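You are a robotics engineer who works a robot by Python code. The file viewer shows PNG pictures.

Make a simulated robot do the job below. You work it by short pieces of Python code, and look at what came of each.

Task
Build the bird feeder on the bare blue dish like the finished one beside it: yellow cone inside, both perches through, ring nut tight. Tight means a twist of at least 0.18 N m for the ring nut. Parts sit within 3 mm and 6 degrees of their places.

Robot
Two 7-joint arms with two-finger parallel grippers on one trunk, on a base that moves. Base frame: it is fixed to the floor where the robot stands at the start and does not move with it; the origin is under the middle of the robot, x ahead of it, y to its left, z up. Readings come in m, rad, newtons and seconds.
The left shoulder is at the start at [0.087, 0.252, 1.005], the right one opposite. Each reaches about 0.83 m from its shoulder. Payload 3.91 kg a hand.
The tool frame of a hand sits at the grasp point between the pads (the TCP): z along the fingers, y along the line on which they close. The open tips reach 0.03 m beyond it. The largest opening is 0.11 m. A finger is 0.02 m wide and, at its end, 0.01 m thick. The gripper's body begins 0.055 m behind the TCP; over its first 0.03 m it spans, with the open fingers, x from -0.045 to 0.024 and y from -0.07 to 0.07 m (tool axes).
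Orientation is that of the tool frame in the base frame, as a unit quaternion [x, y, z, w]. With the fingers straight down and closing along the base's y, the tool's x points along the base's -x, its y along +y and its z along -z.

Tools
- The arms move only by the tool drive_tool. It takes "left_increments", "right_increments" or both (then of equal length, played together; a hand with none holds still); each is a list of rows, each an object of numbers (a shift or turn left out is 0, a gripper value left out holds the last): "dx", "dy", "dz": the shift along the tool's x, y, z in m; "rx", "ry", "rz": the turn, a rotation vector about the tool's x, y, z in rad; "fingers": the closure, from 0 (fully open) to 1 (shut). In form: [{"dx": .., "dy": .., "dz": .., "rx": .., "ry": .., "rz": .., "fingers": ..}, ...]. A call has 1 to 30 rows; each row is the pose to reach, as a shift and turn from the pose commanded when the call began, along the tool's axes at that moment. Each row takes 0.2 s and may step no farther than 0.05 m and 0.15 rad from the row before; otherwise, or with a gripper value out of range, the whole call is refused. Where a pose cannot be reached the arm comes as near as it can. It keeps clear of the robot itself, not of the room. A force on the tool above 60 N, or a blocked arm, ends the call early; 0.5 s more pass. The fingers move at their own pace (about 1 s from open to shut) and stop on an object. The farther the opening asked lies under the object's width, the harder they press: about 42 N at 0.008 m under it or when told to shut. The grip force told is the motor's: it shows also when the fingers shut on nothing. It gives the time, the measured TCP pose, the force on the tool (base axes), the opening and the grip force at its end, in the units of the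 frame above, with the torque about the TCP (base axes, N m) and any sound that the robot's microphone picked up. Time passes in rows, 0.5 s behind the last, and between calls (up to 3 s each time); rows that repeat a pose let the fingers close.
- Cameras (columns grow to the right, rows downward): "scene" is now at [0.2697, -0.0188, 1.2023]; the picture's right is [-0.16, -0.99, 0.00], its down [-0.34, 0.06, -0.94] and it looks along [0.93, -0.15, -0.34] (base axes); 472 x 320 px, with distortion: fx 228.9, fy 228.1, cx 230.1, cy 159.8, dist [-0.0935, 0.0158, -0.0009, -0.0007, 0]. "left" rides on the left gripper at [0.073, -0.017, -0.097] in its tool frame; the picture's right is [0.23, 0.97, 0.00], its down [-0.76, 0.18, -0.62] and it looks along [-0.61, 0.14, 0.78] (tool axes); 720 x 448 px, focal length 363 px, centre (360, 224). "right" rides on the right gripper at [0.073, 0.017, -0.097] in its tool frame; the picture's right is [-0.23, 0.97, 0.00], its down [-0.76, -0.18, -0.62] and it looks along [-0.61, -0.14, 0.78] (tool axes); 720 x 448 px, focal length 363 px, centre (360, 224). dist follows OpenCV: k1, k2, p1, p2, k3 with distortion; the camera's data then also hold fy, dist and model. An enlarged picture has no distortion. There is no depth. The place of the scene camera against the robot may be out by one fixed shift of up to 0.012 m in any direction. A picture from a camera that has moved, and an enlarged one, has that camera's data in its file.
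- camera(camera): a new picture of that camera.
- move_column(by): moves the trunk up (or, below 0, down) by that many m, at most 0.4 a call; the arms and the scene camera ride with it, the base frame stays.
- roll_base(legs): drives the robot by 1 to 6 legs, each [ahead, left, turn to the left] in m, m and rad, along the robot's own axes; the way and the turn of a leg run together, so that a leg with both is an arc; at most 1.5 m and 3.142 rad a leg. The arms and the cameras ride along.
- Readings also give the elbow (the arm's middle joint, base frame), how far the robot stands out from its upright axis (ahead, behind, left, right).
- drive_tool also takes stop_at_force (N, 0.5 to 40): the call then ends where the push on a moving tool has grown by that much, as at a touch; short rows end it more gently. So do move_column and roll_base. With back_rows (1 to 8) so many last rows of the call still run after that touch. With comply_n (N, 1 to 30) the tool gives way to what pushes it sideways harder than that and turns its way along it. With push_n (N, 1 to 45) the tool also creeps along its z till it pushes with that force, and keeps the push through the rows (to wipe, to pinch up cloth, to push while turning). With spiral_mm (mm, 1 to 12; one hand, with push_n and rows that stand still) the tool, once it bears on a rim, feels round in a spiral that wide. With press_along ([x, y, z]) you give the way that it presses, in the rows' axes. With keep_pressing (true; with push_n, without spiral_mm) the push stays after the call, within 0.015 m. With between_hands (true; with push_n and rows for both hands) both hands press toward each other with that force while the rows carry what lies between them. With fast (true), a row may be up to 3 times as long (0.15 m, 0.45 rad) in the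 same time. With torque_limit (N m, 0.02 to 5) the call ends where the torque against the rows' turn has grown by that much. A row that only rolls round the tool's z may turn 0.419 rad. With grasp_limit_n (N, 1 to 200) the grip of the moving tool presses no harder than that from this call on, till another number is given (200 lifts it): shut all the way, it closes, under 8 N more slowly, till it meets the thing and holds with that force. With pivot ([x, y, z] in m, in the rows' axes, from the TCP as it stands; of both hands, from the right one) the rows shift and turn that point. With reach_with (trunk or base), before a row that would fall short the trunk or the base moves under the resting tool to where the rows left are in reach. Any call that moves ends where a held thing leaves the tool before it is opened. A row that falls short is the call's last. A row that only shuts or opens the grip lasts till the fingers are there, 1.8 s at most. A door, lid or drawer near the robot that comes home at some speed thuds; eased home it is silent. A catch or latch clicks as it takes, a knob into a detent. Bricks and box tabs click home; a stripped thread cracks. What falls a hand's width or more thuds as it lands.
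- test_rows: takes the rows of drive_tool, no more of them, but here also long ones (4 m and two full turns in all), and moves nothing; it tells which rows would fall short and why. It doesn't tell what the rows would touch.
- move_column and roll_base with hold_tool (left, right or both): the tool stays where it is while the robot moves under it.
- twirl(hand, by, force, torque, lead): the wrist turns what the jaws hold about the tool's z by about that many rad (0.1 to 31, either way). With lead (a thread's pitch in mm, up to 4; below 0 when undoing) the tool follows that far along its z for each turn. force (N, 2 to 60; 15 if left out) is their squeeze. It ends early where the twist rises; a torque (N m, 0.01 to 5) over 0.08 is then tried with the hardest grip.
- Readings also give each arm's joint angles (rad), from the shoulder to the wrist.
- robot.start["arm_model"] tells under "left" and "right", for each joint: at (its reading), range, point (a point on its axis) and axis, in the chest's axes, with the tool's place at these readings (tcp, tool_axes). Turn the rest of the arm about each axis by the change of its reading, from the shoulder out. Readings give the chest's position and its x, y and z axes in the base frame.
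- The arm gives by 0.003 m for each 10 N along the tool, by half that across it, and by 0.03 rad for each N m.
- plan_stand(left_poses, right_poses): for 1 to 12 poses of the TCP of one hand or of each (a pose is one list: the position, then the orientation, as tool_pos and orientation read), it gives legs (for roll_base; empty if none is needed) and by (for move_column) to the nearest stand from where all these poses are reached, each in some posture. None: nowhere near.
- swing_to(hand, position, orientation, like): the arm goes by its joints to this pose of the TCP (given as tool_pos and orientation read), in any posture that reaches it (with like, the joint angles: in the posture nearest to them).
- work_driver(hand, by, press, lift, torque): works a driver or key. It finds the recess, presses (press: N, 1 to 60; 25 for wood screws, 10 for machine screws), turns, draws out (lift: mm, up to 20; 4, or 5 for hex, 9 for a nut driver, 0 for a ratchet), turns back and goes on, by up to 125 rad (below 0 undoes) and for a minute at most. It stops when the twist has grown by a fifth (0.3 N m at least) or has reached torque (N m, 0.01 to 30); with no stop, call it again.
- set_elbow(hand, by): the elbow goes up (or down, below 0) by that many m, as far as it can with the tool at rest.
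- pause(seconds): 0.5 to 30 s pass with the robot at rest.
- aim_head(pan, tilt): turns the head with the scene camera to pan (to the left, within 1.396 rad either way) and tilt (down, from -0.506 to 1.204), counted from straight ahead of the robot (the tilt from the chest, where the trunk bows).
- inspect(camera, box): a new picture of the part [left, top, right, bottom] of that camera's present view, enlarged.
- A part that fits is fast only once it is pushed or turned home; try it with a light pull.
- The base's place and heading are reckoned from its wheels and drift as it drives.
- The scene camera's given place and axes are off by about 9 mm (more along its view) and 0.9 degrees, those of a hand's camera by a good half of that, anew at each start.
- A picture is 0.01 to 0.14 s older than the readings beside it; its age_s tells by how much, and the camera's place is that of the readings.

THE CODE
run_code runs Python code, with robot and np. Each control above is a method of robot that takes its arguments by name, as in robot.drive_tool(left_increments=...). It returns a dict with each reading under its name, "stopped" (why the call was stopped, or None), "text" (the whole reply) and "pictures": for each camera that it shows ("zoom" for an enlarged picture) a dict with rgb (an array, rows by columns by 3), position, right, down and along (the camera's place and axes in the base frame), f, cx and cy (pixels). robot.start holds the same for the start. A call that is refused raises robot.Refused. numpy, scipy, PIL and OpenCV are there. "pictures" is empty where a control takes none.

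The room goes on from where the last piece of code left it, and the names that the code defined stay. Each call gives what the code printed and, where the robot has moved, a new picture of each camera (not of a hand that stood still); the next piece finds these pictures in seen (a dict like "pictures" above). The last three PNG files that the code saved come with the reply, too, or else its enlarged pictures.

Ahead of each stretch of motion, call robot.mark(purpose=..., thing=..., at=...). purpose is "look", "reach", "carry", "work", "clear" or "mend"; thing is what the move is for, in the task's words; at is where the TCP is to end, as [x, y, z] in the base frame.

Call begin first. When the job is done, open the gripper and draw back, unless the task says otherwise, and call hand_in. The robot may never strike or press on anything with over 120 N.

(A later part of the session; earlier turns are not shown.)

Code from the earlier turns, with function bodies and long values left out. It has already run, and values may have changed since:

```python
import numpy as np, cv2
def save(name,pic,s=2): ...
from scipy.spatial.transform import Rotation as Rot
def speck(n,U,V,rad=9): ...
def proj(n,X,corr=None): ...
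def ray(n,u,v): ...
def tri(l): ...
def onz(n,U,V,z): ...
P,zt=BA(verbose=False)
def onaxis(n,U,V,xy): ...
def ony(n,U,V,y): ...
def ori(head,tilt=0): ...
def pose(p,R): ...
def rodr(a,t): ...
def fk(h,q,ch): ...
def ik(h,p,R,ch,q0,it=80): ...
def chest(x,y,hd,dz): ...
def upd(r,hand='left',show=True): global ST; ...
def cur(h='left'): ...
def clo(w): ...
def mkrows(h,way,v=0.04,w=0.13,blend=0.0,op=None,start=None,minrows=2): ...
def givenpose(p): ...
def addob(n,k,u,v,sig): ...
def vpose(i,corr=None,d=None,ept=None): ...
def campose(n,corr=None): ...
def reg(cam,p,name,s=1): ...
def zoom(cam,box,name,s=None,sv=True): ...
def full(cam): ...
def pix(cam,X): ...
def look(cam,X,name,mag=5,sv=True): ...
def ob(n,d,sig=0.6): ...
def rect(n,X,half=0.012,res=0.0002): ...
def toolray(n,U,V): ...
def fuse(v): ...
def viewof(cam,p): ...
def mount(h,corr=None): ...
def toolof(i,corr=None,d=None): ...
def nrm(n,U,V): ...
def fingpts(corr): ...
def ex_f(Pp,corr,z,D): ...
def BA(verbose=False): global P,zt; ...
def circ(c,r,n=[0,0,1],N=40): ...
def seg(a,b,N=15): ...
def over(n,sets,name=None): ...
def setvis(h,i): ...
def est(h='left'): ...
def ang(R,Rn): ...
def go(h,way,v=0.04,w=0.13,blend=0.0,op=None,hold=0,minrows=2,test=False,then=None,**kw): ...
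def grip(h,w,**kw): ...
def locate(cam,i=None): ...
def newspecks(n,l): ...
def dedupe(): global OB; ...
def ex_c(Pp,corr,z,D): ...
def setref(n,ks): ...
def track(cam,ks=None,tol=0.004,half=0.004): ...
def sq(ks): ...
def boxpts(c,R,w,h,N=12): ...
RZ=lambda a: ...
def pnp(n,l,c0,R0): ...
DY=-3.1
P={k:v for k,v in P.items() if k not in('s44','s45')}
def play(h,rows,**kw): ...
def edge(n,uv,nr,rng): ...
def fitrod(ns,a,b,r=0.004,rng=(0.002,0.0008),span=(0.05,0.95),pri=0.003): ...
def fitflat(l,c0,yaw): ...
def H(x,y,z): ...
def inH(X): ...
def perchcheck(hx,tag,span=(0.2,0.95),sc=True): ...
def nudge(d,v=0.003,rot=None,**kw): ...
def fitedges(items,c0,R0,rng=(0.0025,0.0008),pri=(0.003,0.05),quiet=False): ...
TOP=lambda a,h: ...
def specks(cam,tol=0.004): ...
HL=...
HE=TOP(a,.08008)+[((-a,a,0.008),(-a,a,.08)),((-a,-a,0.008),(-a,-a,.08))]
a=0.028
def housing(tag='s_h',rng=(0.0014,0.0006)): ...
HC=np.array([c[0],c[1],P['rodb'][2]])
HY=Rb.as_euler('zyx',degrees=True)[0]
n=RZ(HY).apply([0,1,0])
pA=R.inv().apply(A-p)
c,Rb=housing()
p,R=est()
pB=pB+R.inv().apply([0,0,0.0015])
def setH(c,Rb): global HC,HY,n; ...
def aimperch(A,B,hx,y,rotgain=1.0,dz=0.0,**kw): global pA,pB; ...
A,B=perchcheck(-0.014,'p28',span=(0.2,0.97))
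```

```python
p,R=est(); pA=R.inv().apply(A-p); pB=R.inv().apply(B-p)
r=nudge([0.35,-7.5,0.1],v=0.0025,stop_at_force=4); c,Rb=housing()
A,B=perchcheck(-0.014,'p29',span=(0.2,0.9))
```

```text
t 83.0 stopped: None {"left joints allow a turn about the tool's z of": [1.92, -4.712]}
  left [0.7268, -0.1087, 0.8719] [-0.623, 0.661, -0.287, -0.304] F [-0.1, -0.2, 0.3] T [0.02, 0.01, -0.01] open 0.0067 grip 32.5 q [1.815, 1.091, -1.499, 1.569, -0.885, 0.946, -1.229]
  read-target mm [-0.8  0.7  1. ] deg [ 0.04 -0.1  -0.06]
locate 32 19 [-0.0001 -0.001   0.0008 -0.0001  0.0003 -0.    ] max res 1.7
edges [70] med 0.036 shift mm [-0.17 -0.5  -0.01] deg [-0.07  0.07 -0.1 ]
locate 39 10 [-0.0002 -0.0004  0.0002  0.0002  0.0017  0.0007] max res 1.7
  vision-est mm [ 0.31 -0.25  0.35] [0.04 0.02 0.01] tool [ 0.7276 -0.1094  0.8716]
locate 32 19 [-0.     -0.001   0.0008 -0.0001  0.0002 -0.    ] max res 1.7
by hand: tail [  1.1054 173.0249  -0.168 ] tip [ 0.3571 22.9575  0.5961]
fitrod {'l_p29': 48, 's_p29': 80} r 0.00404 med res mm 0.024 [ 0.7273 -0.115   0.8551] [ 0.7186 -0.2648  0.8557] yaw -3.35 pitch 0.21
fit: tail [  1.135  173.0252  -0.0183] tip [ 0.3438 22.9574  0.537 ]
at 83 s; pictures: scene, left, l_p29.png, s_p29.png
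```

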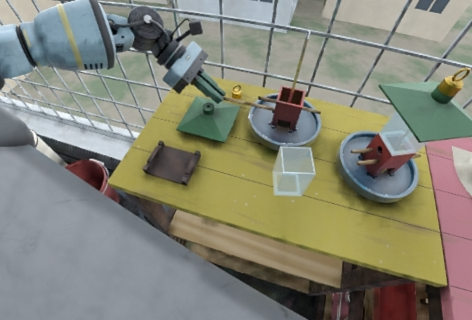

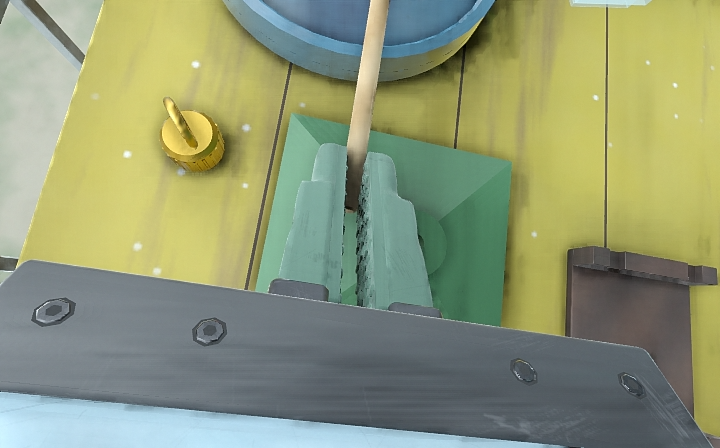

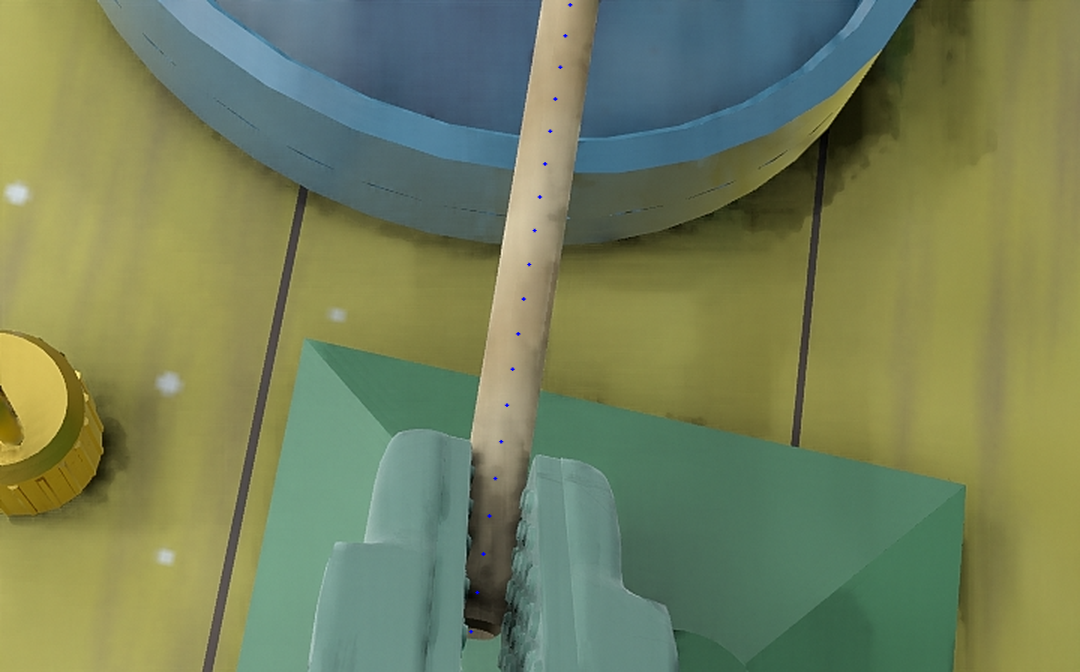

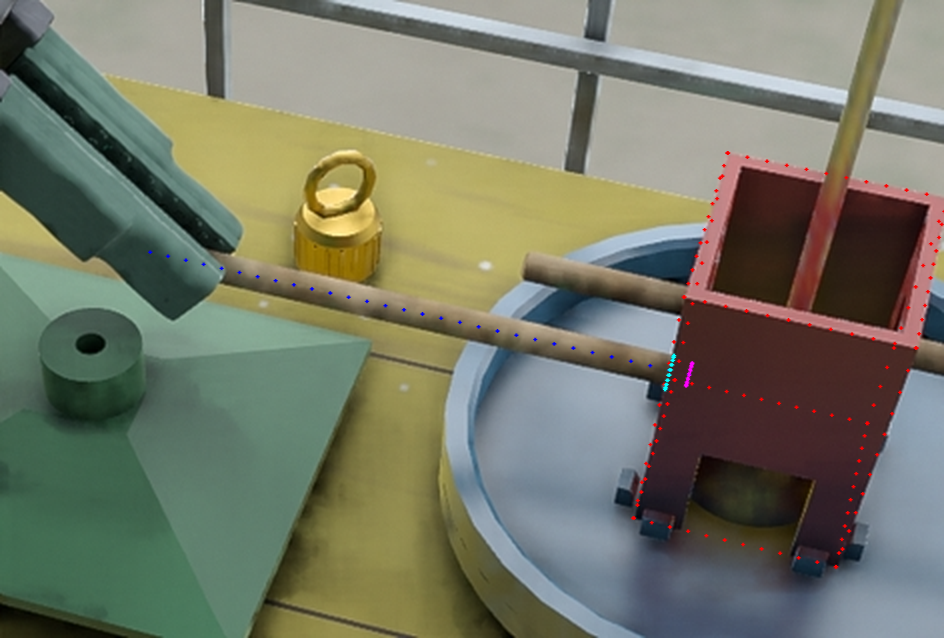

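```python
p,R=est(); pA=R.inv().apply(A-p); pB=R.inv().apply(B-p)
r=nudge([-0.8,-44,-0.55],v=0.005,stop_at_force=4); c,Rb=housing(); setH(c,Rb)
A,B=perchcheck(-0.014,'p30',span=(0.2,0.62))
c2,Rb2=fitedges([('s_h',HE),('l_p30',HL)],HC,RZ(HY),rng=(0.0014,0.0006))
```

```text
t 85.6 stopped: None {"left joints allow a turn about the tool's z of": [1.92, -4.712]}
  left [0.7242, -0.153, 0.8712] [-0.626, 0.658, -0.288, -0.304] F [0.7, 0.6, 2.0] T [-0.15, 0.01, 0.03] open 0.0067 grip 32.6 q [1.822, 1.019, -1.511, 1.6, -0.948, 0.873, -1.122]
  read-target mm [-0.3  0.3  0.1] deg [-0.09  0.06  0.44]
locate 7 23 [-0.0002 -0.0005  0.0009  0.0007  0.0003 -0.0003] max res 1.6
edges [70] med 0.027 shift mm [ 0.6  -0.49  0.  ] deg [-0.04 -0.02 -0.01]
H [ 0.7316 -0.2889  0.8132] -3.059660295538481
locate 40 8 [ 0.0001 -0.0007  0.0004  0.0006  0.0005 -0.0006] max res 1.2
  vision-est mm [-0.5   0.48 -0.55] [-0.08 -0.03  0.29] tool [ 0.7239 -0.1527  0.8706]
locate 7 23 [-0.0002 -0.0005  0.0009  0.0007  0.0003 -0.0003] max res 1.6
by hand: tail [ -0.8976 130.0027  -1.0581] tip [ -0.3342 -20.0647  -0.1835]
fitrod {'l_p30': 79, 's_p30': 80} r 0.00405 med res mm 0.023 [ 0.7237 -0.1583  0.8542] [ 0.7162 -0.3082  0.855 ] yaw -2.86 pitch 0.34
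fit: tail [ -0.8897 130.003   -1.0037] tip [ -0.3594 -20.0644  -0.12  ]
edges [70, 18] med 0.042 shift mm [-0.19  0.22  0.09] deg [0.11 0.02 0.17]
at 86 s; pictures: scene, left, l_p30.png, s_p30.png
```

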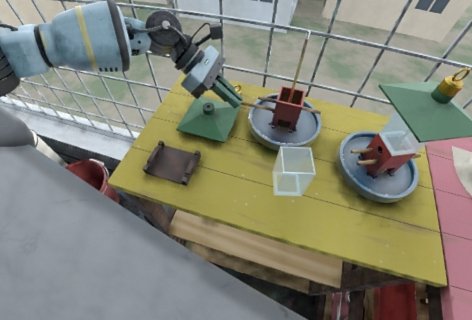

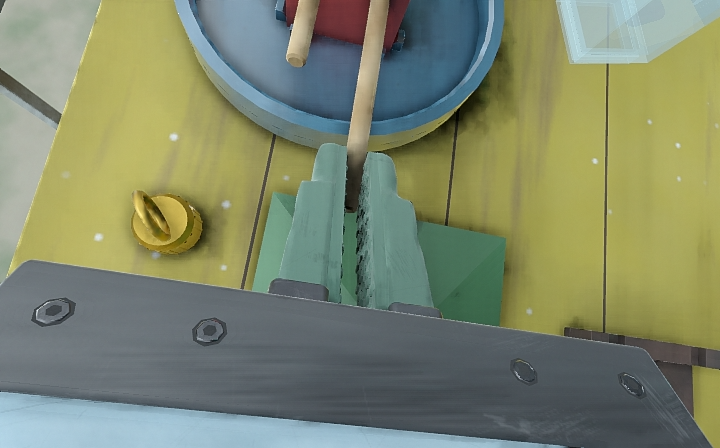

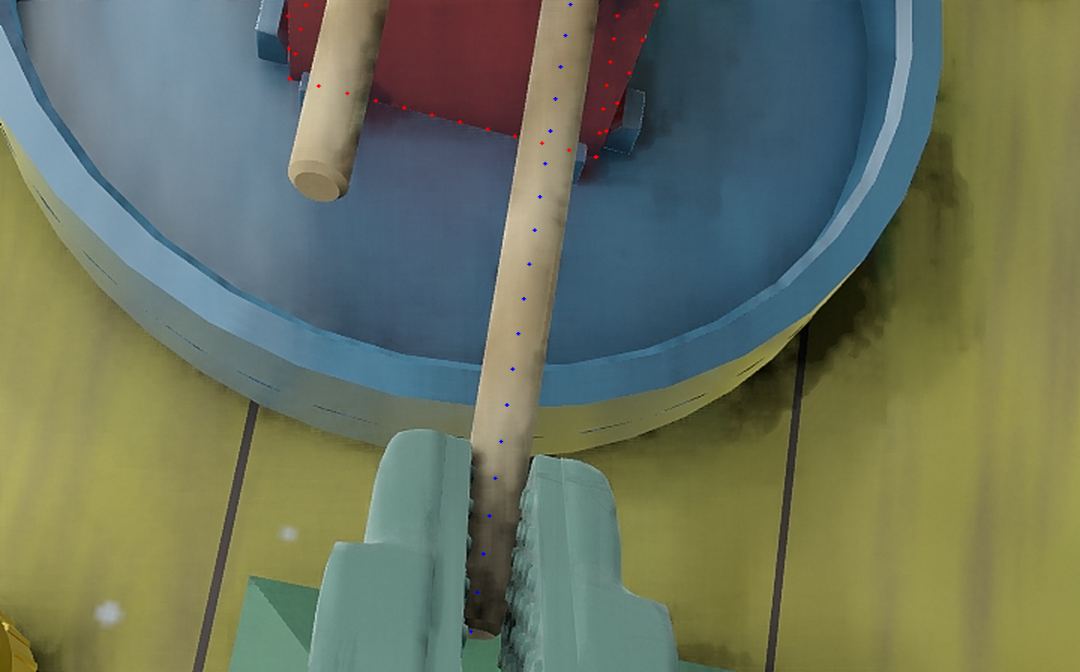

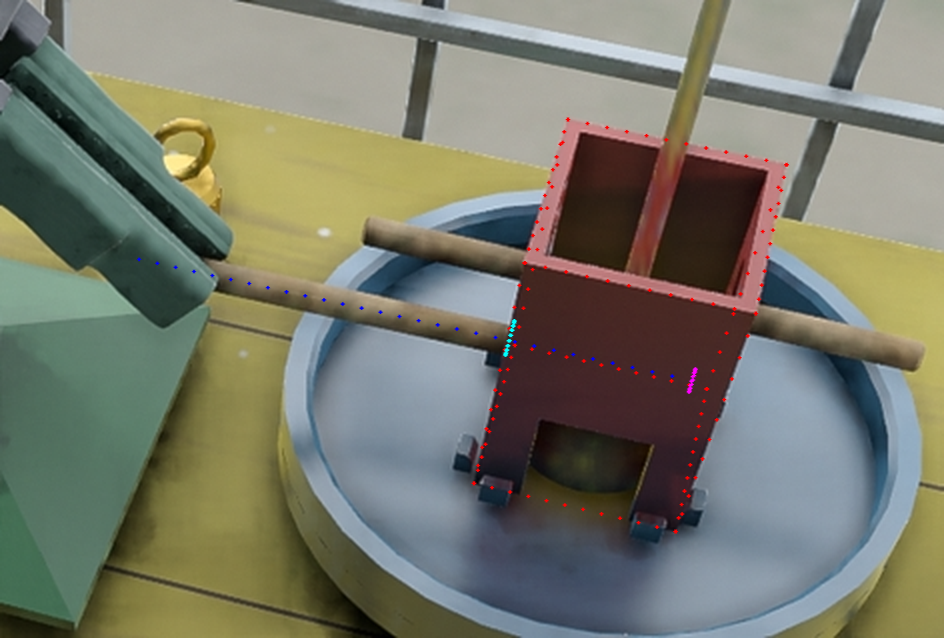

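```python
p,R=est(); pA=R.inv().apply(A-p); pB=R.inv().apply(B-p)
r=nudge([0.25,-10,0.1],v=0.0025,stop_at_force=4); c,Rb=housing()
if (Rb*RZ(-HY)).magnitude()<0.012 and not r['stopped']:
    r=nudge([0.1,-44.3,0.8],v=0.005,stop_at_force=5); c,Rb=housing()
A,B=perchcheck(-0.014,'p31',span=(0.15,0.98))
```

```text
t 87.2 stopped: None {"left joints allow a turn about the tool's z of": [1.92, -4.712]}
  left [0.7241, -0.163, 0.8711] [-0.626, 0.657, -0.289, -0.304] F [-0.4, 0.5, 0.4] T [-0.05, -0.02, -0.01] open 0.0067 grip 32.7 q [1.829, 0.998, -1.515, 1.602, -0.965, 0.862, -1.094]
  read-target mm [ 0.5 -0.3  0.4] deg [-0.08  0.02  0.04]
locate 7 23 [-0.0001 -0.0004  0.001   0.0008  0.0003 -0.0004] max res 1.6
edges [70] med 0.028 shift mm [-0.01  0.    0.01] deg [-0.02  0.   -0.04]
t 89.9 stopped: None {"left joints allow a turn about the tool's z of": [2.094, -4.712]}
  left [0.7224, -0.2085, 0.8721] [-0.626, 0.659, -0.287, -0.303] F [0.2, -0.7, 0.9] T [-0.01, -0.04, 0.01] open 0.0067 grip 32.6 q [1.868, 0.904, -1.562, 1.599, -1.009, 0.799, -1.004]
  read-target mm [ 0.9 -1.4  0.5] deg [ 0.25  0.01 -0.16]
locate 12 23 [ 0.0001 -0.0006  0.0011  0.0004  0.0001 -0.0002] max res 1.8
edges [70] med 0.032 shift mm [-0.35  0.06  0.  ] deg [-0.03  0.03  0.03]
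locate 41 6 [ 0.0004 -0.0003  0.     -0.0001  0.0001  0.0006] max res 0.6
  vision-est mm [-0.27 -1.13 -0.01] [0.1  0.03 0.02] tool [ 0.7215 -0.2087  0.8718]
locate 12 23 [ 0.0001 -0.0006  0.0011  0.0003  0.0001 -0.0002] max res 1.8
by hand: tail [-0.2545 74.036   0.1885] tip [  0.1722 -76.0338   0.5863]
fitrod {'l_p31': 25, 's_p31': 45} r 0.00402 med res mm 0.054 [ 0.7212 -0.2142  0.8551] [ 0.7137 -0.3641  0.8559] yaw -2.86 pitch 0.3
fit: tail [-0.3114 74.0345 -0.0564] tip [  0.2015 -76.0329   0.7257]
at 90 s; pictures: scene, left, l_p31.png, s_p31.png
```

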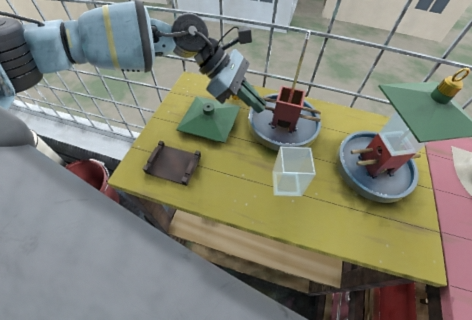

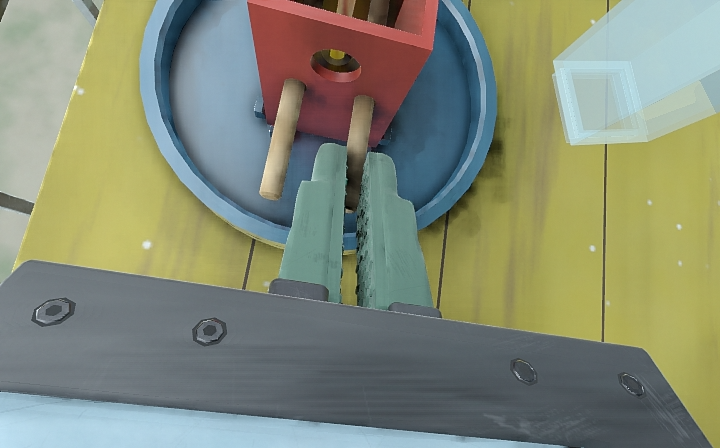

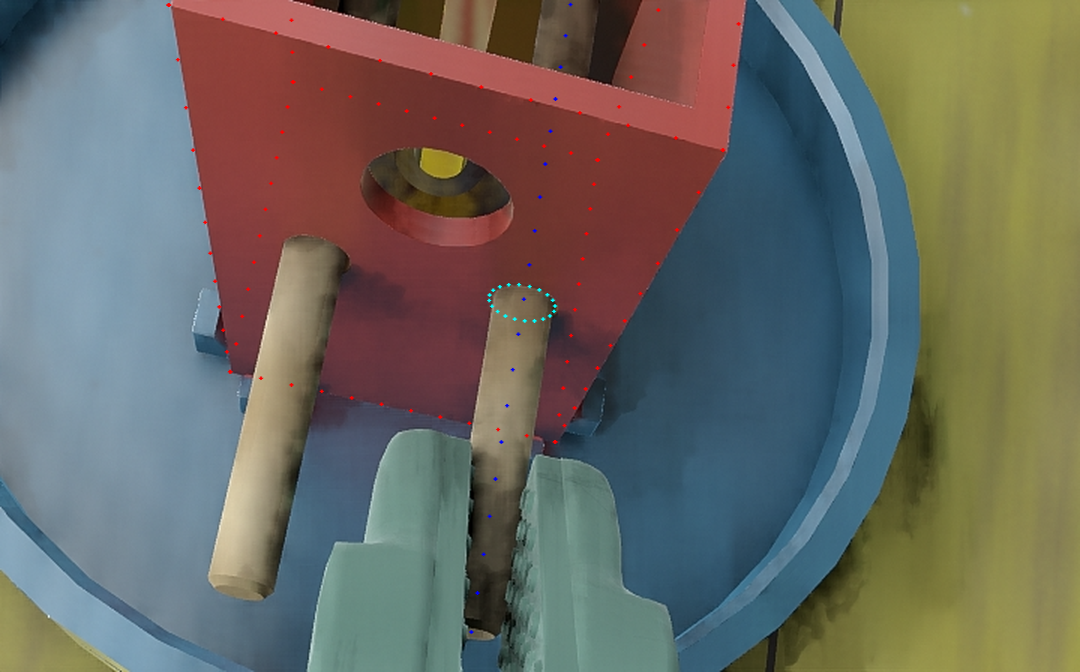

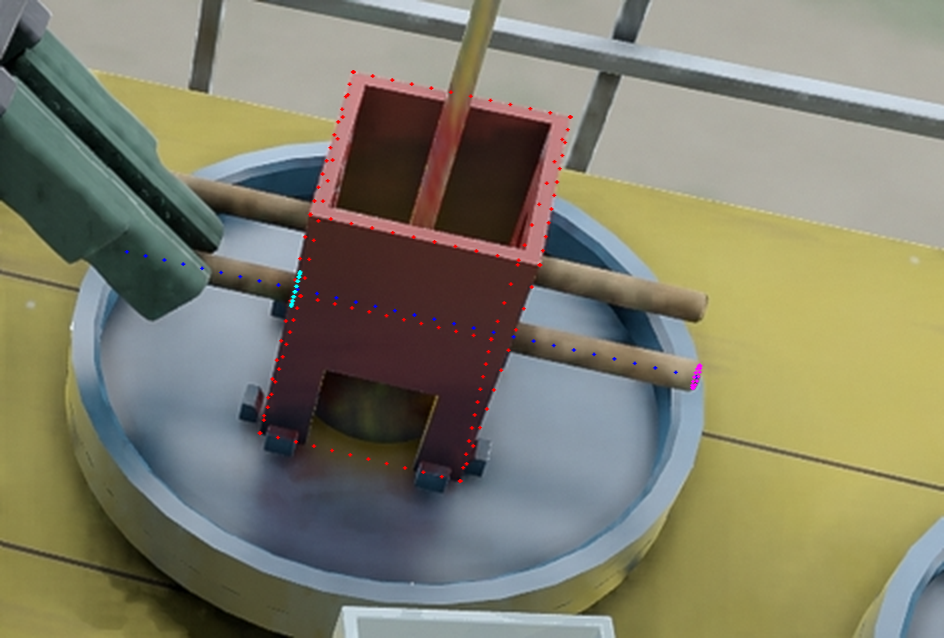

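```python
inD=lambda X:(RZ(DY).inv().apply(X-P['rodb'])*1000).round(2)
print('first tail',inD(onz('l_p31',240,587,0.8547)),'tips',inD(onz('s_p31',704,309,0.8547)),inD(onz('s_p31',697,378,0.8557)),'housing',inD(HC))
tc,ty,tw=sq(['tNL','tNR','tFL','tFR']); print(tc,ty,tw,P['tbNL'],P['tbNR'],zt)
look('left',[tc[0],tc[1],zt+0.005],'l_tb31',5)
```

```text
first tail [14.89 72.86 41.55] tips [ 12.88 -76.75  41.55] [-13.78 -77.17  42.55] housing [ 0.13 -0.88  0.  ]
[ 0.5637 -0.3165  0.897 ] 12.121405734369645 0.0557888595262025 [ 0.5309 -0.2951  0.8062] [ 0.5421 -0.3495  0.8078] 0.7990551336684184
at 90 s; pictures: l_tb31.png
```

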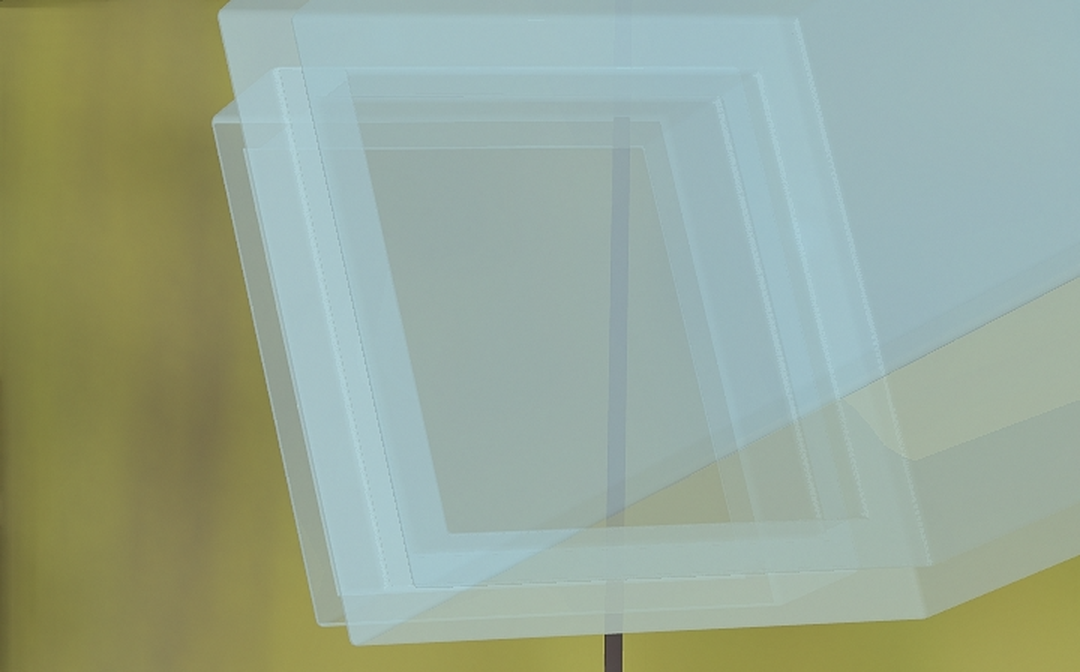

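```python
print('spigot',[(RZ(ty).inv().apply(onz('l_tb31',*q,zt)-tc)*1000).round(1) for q in [(212,119),(318,626),(245,149)]],[(RZ(ty).inv().apply(onz('l_tb31',*q,zt+0.008)-tc)*1000).round(1) for q in [(277,68),(353,646),(926,618)]])
nudge([0,1.3,-0.2],v=0.002)
specks('left'); locate('left')
RT=ori(90+ty,-50); gT=np.array([tc[0],tc[1],tc[2]-0.025])-RT.apply([0,0,0.012]); p,R=est()
robot.mark(purpose='clear',thing='second perch',at=(p+[0,0.02,0.04]).tolist())
grip('left',0.015)
way=[(p+[0.001,0.02,0.045],R,0.022),(gT-RT.apply([0,0,0.125])+[0.02,0,0],RT),(gT-RT.apply([0,0,0.09]),RT,0.025),(gT-RT.apply([0,0,0.068]),RT,0.015)]
rows=mkrows('left',way,blend=1.0,start=est())
for i,w in enumerate(rows): w['fingers']=clo(0.015 if i<4 else 0.08)
print(len(rows),robot.test_rows(left_increments=rows)['text'])
robot.mark(purpose='reach',thing='clear tube',at=gT.tolist())
play('left',rows)
specks('left'); locate('left')
c,Rb=housing(); setH(c,Rb); look('scene',HC+[0,0,0.04],'s_h32',5.5)
look('left',tc-[0,0,0.02],'l_t32',2); over('l_t32',[boxpts(tc-[0,0,0.09],RZ(ty),0.056,0.09)],'l_t32')
```

```text
spigot [array([ 22.9, -23.3, -97.9]), array([ 22.9,  23.1, -97.9]), array([ 20.2, -20.4, -97.9])] [array([ 23. , -23. , -89.9]), array([ 27.4,  27.9, -89.9]), array([-28.6,  27.8, -89.9])]
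t 91.0 stopped: None {"left joints allow a turn about the tool's z of": [2.094, -4.712]}
  left [0.7227, -0.2069, 0.8716] [-0.626, 0.658, -0.287, -0.302] F [0.2, 0.2, 0.4] T [0.0, 0.02, 0.01] open 0.0067 grip 32.4 q [1.864, 0.908, -1.559, 1.597, -1.005, 0.801, -1.011]
  read-target mm [1.1 0.5 0. ] deg [ 0.06 -0.06  0.  ]
locate 42 6 [ 0.0004 -0.0003 -0.      0.0001  0.      0.0004] max res 0.7
  vision-est mm [ 0.17  0.42 -0.49] [-0.04  0.   -0.01] tool [ 0.7222 -0.2068  0.8711]
t 91.5 stopped: None {'left_mean force': [-0.13, -0.28, -0.22], 'right_mean force': [0.05, -0.17, -0.06], "left joints allow a turn about the tool's z of": [2.094, -4.712]}
  left [0.7227, -0.2069, 0.8716] [-0.626, 0.658, -0.287, -0.302] F [-0.1, 0.0, -0.8] T [-0.02, 0.01, 0.0] open 0.0148 grip 0.0 q [1.864, 0.908, -1.559, 1.597, -1.005, 0.801, -1.011]
11 every row is in reach
t 94.1 stopped: None {"left joints allow a turn about the tool's z of": [4.363, -3.491]}
  left [0.5496, -0.2564, 0.9214] [0.704, -0.572, 0.328, 0.266] F [0.0, -0.7, 0.0] T [0.02, 0.02, 0.02] open 0.0804 grip 0.0 q [2.023, 1.002, -1.709, 2.396, -2.124, 0.653, 0.504]
  read-target mm [-1.2  0.2 -2. ] deg [ 0.08 -0.02 -0.29]
locate 43 3 [ 0.0012 -0.      0.0003  0.0001  0.0006 -0.0003] max res 2.0
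  vision-est mm [-1.1  -0.5   0.19] [-0.02  0.09  0.07] tool [ 0.5485 -0.2569  0.9216]
locate 7 23 [-0.     -0.0007  0.001   0.0004  0.0002 -0.0004] max res 1.6
edges [71] med 0.023 shift mm [0.13 0.22 0.01] deg [-0.04  0.02  0.15]
H [ 0.7317 -0.2887  0.8132] -2.9068802939511564
at 94 s; pictures: scene, left, s_h32.png, l_t32.png
```

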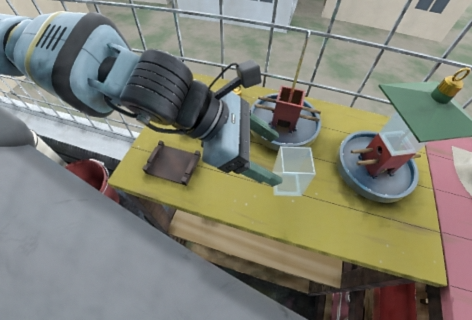

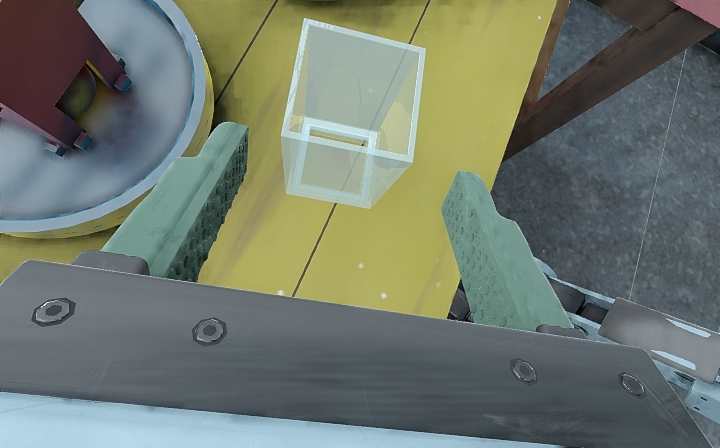

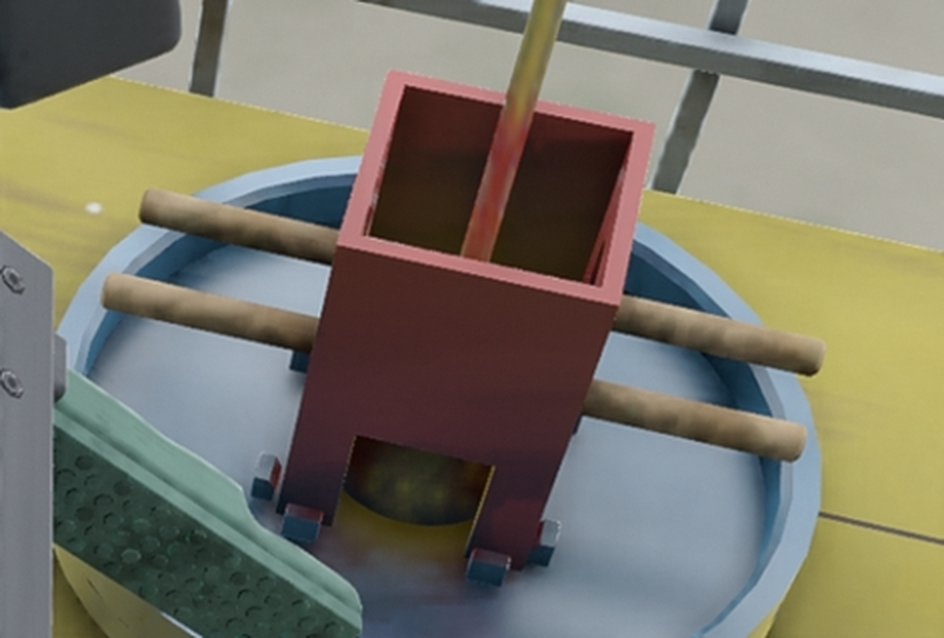

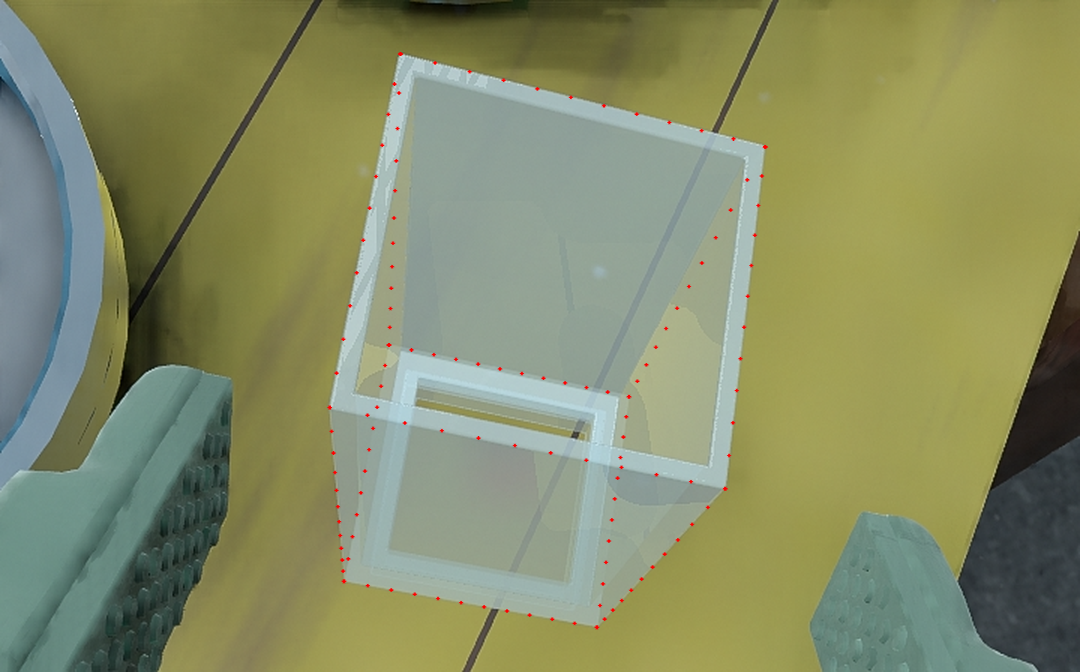

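```python
go('left',[(gT,RT)],v=0.018,op=0.074)
grip('left',0.0,grasp_limit_n=18)
specks('left'); locate('left'); print((est()[0]-gT)*1000)
look('left',tc-[0,0,0.005],'l_t33',1.55)
TE=TOP(a,.09)+[((-a,a,0),(-a,a,.09)),((a,a,0),(a,a,.09)),((a,a,0),(-a,a,0))]
c,Rb=fitedges([('l_t33',TE)],tc-[0,0,0.09],RZ(ty),rng=(0.0015,0.0005),pri=([0.002,0.002,0.0007],[0.003,0.003,0.02]))
over('l_t33',[boxpts(c,Rb,0.056,0.09)],'l_t33')
```

```text
t 95.6 stopped: None {"left joints allow a turn about the tool's z of": [4.363, -3.665]}
  left [0.5646, -0.3063, 0.8804] [0.704, -0.572, 0.328, 0.266] F [-0.2, -0.3, 0.7] T [0.01, -0.01, 0.01] open 0.0738 grip 0.1 q [1.895, 0.817, -1.688, 2.239, -2.272, 0.656, 0.574]
  read-target mm [2.9 1.2 0.7] deg [ 0.08 -0.02 -0.29]
t 96.9 stopped: None {'left_mean force': [0.02, -0.04, 0.01], 'right_mean force': [-0.17, -0.13, 0.04], "left joints allow a turn about the tool's z of": [4.363, -3.665]}
  left [0.5635, -0.3056, 0.8805] [0.706, -0.569, 0.33, 0.264] F [-0.6, -0.2, 0.2] T [0.02, -0.04, 0.01] open 0.0557 grip 16.9 q [1.913, 0.813, -1.707, 2.244, -2.295, 0.654, 0.607]
locate 44 1 [ 0.0011 -0.0009 -0.0001  0.0005  0.0005 -0.    ] max res 1.8
  vision-est mm [ 0.64 -0.16  1.18] [ 0.02 -0.1   0.31] tool [ 0.5634 -0.3072  0.8811]
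[1.6466 0.2567 1.4333]
edges [84] med 0.016 shift mm [1.28 0.42 0.21] deg [-0.01  0.24  0.26]
at 97 s; pictures: scene, left, l_t33.png
```

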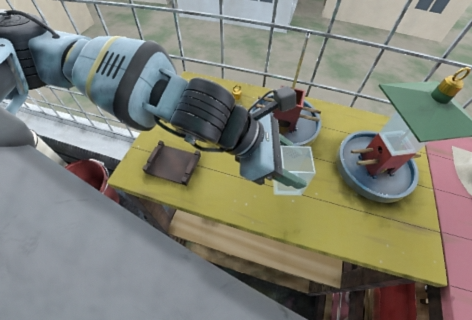

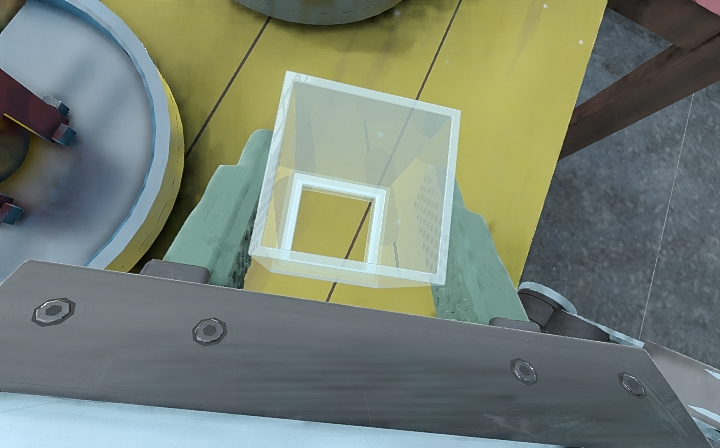

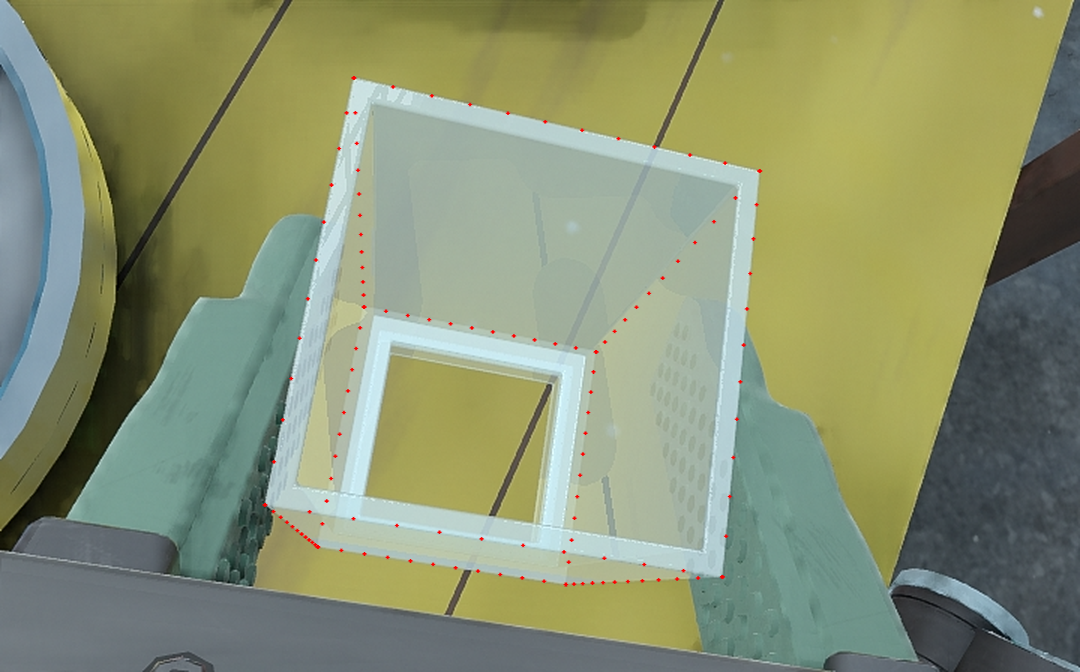

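```python
p,R=est(); tB=R.inv().apply(c-p); tR=R.inv()*Rb; print(tB,(tR.inv()).as_euler('zyx',degrees=True))
RD=RZ(HY)*tR.inv(); tD=H(0,0,0.08)-RD.apply(tB); top=P['rodt'][2]-(HC[2]+0.08)+0.008
robot.mark(purpose='carry',thing='clear tube',at=tD.tolist())
way=[(p+[0.004,0.004,0.06],R,0.03),(tD+[-0.09,0.0,top+0.025],RD),(tD+[-0.015,0.0,top+0.033],RD,0.028),(tD+[0,0,top+0.022],RD,0.013),(tD+[0,0,top-0.005],RD,0.015),(tD+[0,0,0.04],RD,0.026),(tD+[0,0,0.015],RD,0.011)]
go('left',way,blend=0.9,test=True)
go('left',way,blend=0.9,hold=1)
def tubecheck(tag):
    specks('left'); locate('left'); p,R=est(); c,Rb=p+R.apply(tB),R*tR
    look('left',c+[0,0,0.07],'l_'+tag,1.55); c,Rb=fitedges([('l_'+tag,TE)],c,Rb,rng=(0.0015,0.0005),pri=(0.001,0.01))
    print('tube in H',((inH(c)-[0,0,0.08])*1000).round(2),ang(Rb,RZ(HY)))
    S=[boxpts(c,Rb,0.056,0.09),boxpts(HC+[0,0,0.079],RZ(HY),0.056,0.001),seg(P['rodb'],P['rodt'],30)]; over('l_'+tag,S,'l_'+tag)
    specks('scene'); dedupe(); locate('scene'); look('scene',H(0,0,0.085),'s_'+tag,5); over('s_'+tag,S,'s_'+tag); return c,Rb
c,Rb=tubecheck('t34')
```

```text
[-0.0508  0.0005  0.0544] [ 90.3332   0.1645 129.9907]
22 every row is in reach
t 101.6 stopped: None {"left joints allow a turn about the tool's z of": [2.269, -4.538]}
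  left [0.7317, -0.2797, 0.9827] [-0.622, 0.659, -0.293, -0.305] F [0.4, 0.0, -0.8] T [0.03, 0.0, 0.01] open 0.0557 grip 16.7 q [2.018, 0.738, -1.447, 1.539, -1.089, 0.929, -0.742]
  read-target mm [-0.5 -0.   0.6] deg [-0.03 -0.02 -0.13]
locate 45 4 [-0.0006 -0.0007 -0.0007  0.0005 -0.0002 -0.0005] max res 1.2
  vision-est mm [ 1.08 -0.55  0.74] [-0.02  0.04  0.07] tool [ 0.7331 -0.2802  0.983 ]
edges [84] med 0.022 shift mm [-0.03  0.08 -0.07] deg [0.04 0.03 0.06]
tube in H [ 0.85 -0.48 15.88] [0.   0.06 0.06]
locate 12 23 [ 0.0002 -0.0007  0.0009  0.0005 -0.     -0.0002] max res 1.9
at 102 s; pictures: scene, left, l_t34.png, s_t34.png
```

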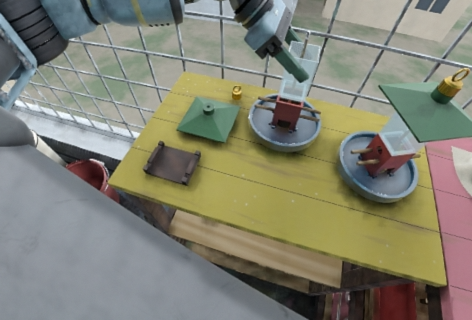

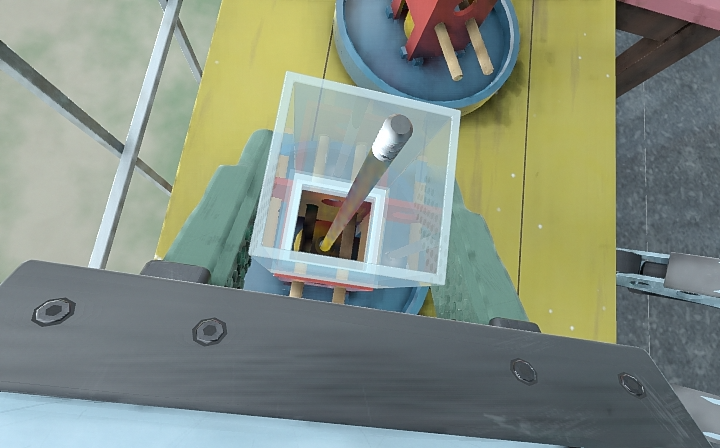

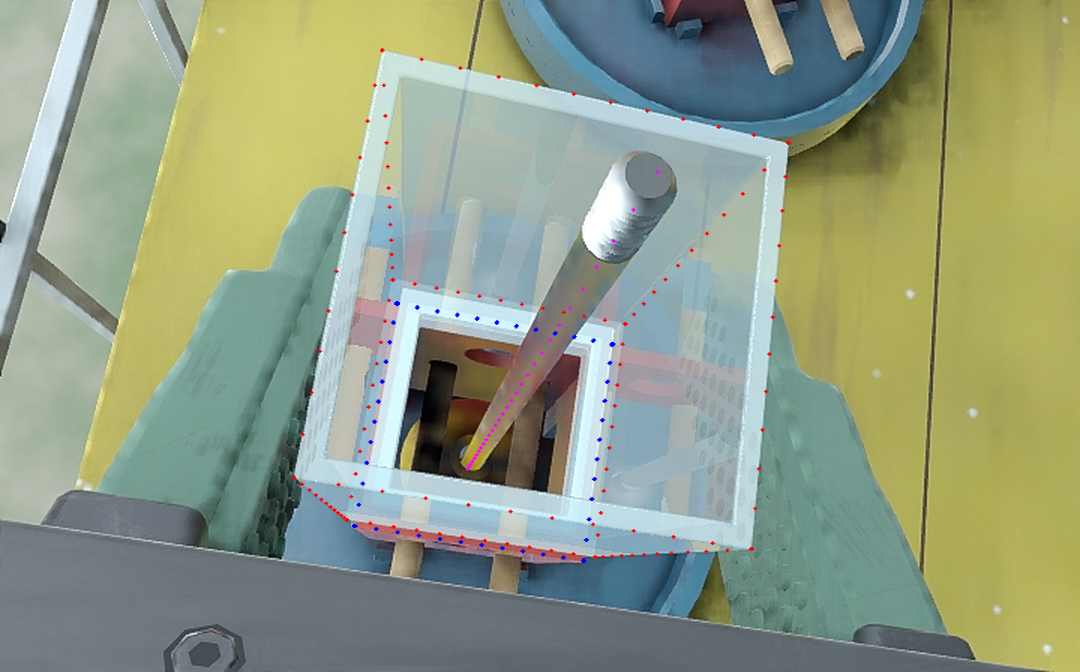

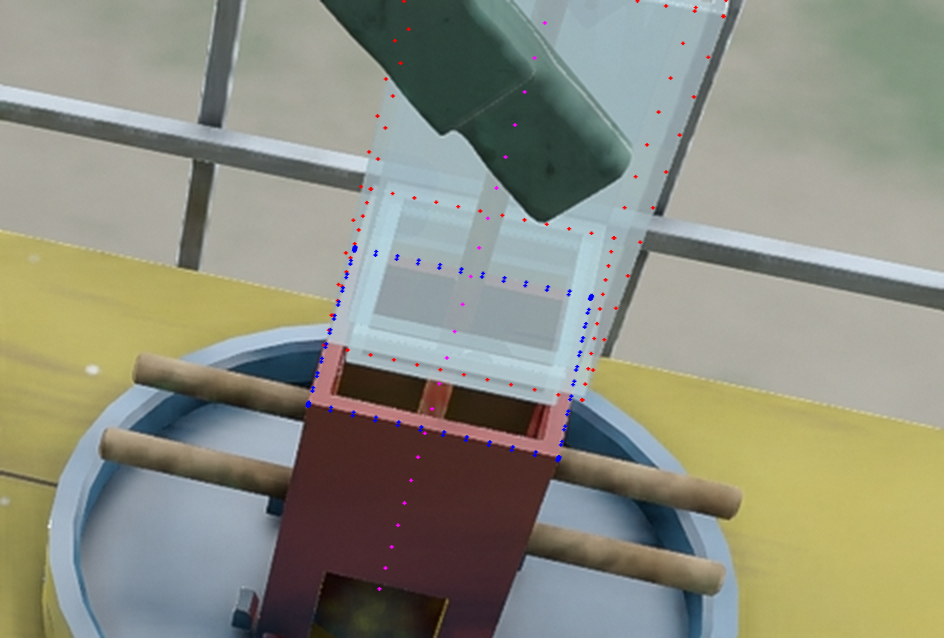

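```python
ob('l_t34',dict(rodt=(648,175))); locate('left'); p,R=est(); e=(inH(p+R.apply(tB))-[0,0,0.08]); print(e*1000)
Rh=RZ(HY)
r=go('left',[(p+Rh.apply([-e[0],-e[1]+0.0001,-0.005]),R,0.002),(p+Rh.apply([-e[0],-e[1]+0.0002,-0.010]),R,0.002),(p+Rh.apply([-e[0],-e[1]+0.001,-e[2]-0.001]),R,0.002)],stop_at_force=4,hold=2)
c,Rb=tubecheck('t35')
```

```text
locate 45 5 [ 0.0003 -0.0009 -0.001   0.0001 -0.0027 -0.0001] max res 2.7
  vision-est mm [-0.51 -0.12  0.44] [ 0.04 -0.14  0.  ] tool [ 0.7326 -0.2804  0.9835]
[ 0.5535 -0.6506 16.3921]
t 103.6 stopped: stopped in row 8 (left hand): the force on the tool changed by as much as was asked; the commanded pose now lies on the row's line, as far along as the tool got {"left joints allow a turn about the tool's z of": [2.269, -4.538], 'stopped in row 8 (left hand)': "the force on the tool changed by as much as was asked; the commanded pose now lies on the row's line, as far along as the tool got"}
  left [0.7318, -0.2771, 0.9756] [-0.622, 0.659, -0.293, -0.305] F [-0.7, -0.7, 0.1] T [0.01, 0.04, -0.02] open 0.0557 grip 16.6 q [2.002, 0.747, -1.447, 1.548, -1.094, 0.92, -0.749]
  read-target mm [-0.3  1.6  9.5] deg [-0.03  0.09 -0.14]
locate 46 4 [ 0.0007 -0.0011  0.0004  0.0008  0.0004 -0.0007] max res 1.8
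  vision-est mm [-0.7  -1.45 -0.15] [0.   0.03 0.14] tool [ 0.7311 -0.2785  0.9755]
edges [83] med 0.02 shift mm [ 0.01  0.08 -0.08] deg [0.04 0.   0.06]
tube in H [-1.19  1.12  8.29] [0.01 0.01 0.06]
locate 12 23 [ 0.0002 -0.0007  0.0009  0.0004  0.     -0.0002] max res 1.6
at 104 s; pictures: scene, left, l_t35.png, s_t35.png
```

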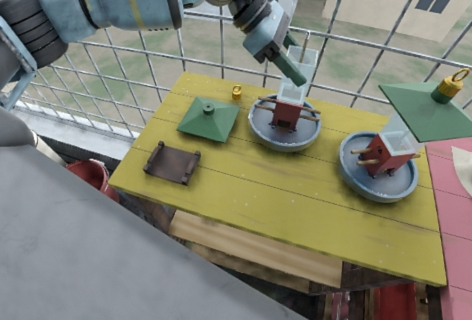

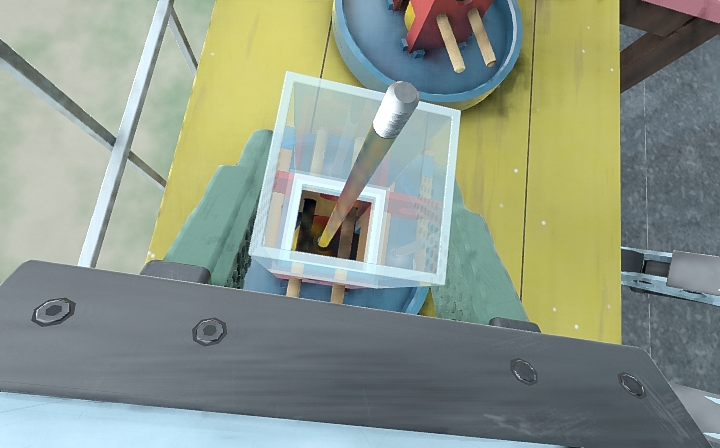

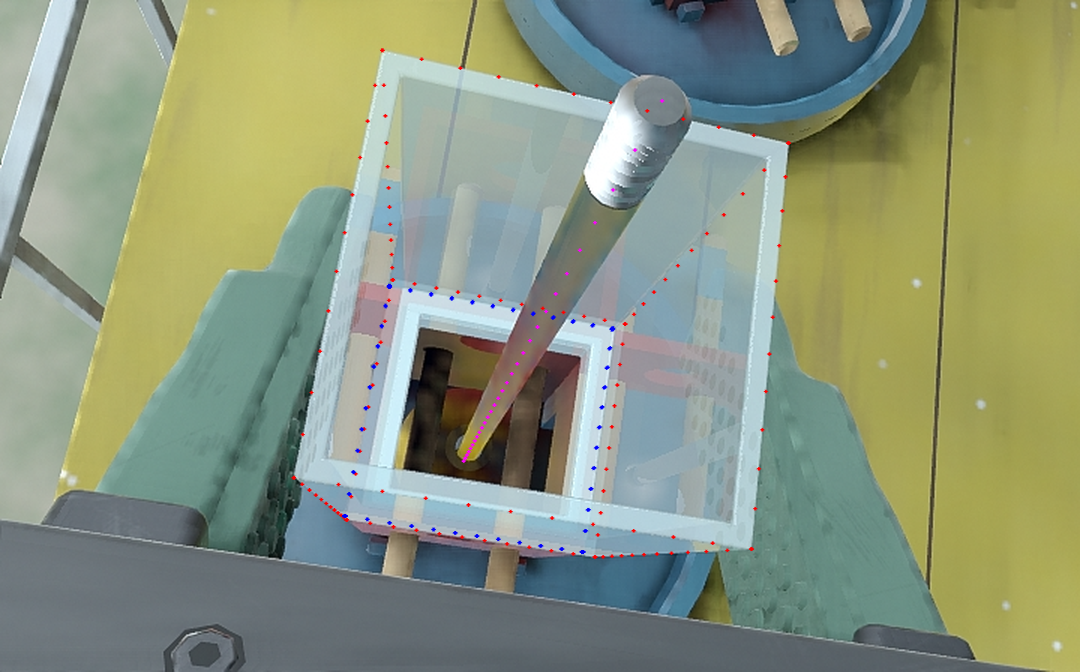

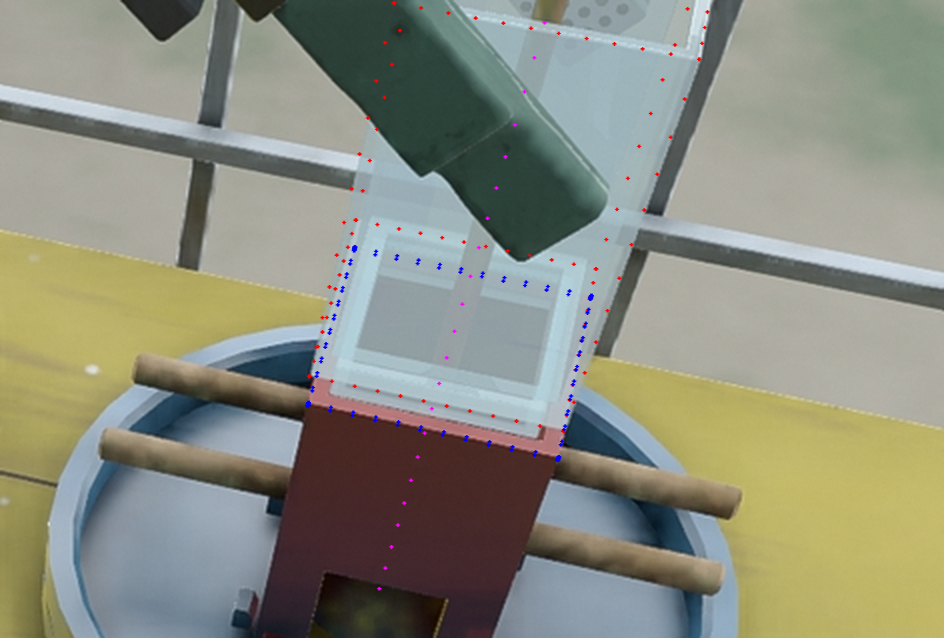

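```python
nudge([1.0,-0.9,0.3],v=0.001)
c,Rb=tubecheck('t36'); e=inH(c)-[0,0,0.08]
if np.abs(e[:2]).max()<0.00065:
    r=nudge([-e[0]*400,-e[1]*400,-e[2]*1000-1],v=0.002,stop_at_force=4,hold=2)
    c,Rb=tubecheck('t36')
```

```text
t 104.6 stopped: None {"left joints allow a turn about the tool's z of": [2.269, -4.538]}
  left [0.7323, -0.2791, 0.9762] [-0.622, 0.659, -0.293, -0.305] F [0.4, -0.5, -0.7] T [0.02, 0.02, 0.01] open 0.0557 grip 16.5 q [2.004, 0.74, -1.447, 1.543, -1.096, 0.92, -0.745]
  read-target mm [0.2 0.4 0.4] deg [-0.   -0.03 -0.14]
locate 47 4 [ 0.0002 -0.0013  0.0009  0.0008 -0.0002 -0.0012] max res 2.1
  vision-est mm [ 0.34 -1.06  0.26] [ 0.03 -0.07  0.06] tool [ 0.7325 -0.2804  0.9762]
edges [83] med 0.024 shift mm [-0.    0.1  -0.06] deg [0.04 0.02 0.05]
tube in H [ 0.38 -0.6   9.01] [ 0.05 -0.06  0.05]
locate 12 23 [ 0.0002 -0.0007  0.0009  0.0004  0.     -0.0002] max res 1.6
t 105.9 stopped: stopped in row 4 (left hand): the force on the tool changed by as much as was asked; the commanded pose now lies on the row's line, as far along as the tool got {"left joints allow a turn about the tool's z of": [2.269, -4.538], 'stopped in row 4 (left hand)': "the force on the tool changed by as much as was asked; the commanded pose now lies on the row's line, as far along as the tool got"}
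  left [0.7328, -0.2802, 0.9742] [-0.622, 0.66, -0.293, -0.303] F [-0.4, 0.4, -1.1] T [-0.01, -0.01, 0.01] open 0.0557 grip 16.8 q [2.0, 0.742, -1.445, 1.543, -1.098, 0.92, -0.747]
  read-target mm [ 0.5 -0.   8. ] deg [ 0.14 -0.13 -0.14]
locate 48 4 [ 0.0003 -0.0006 -0.      0.0002  0.0002 -0.0012] max res 1.2
  vision-est mm [-0.4  -0.08  1.14] [-0.12  0.11  0.12] tool [ 0.7324 -0.2803  0.9753]
edges [82] med 0.024 shift mm [ 0.    0.1  -0.06] deg [0.04 0.02 0.05]
tube in H [ 0.32 -0.44  8.18] [ 0.07 -0.08  0.03]
locate 12 23 [ 0.0002 -0.0007  0.001   0.0004  0.     -0.0002] max res 1.7
at 106 s; pictures: scene, l_t36.png, s_t36.png
```

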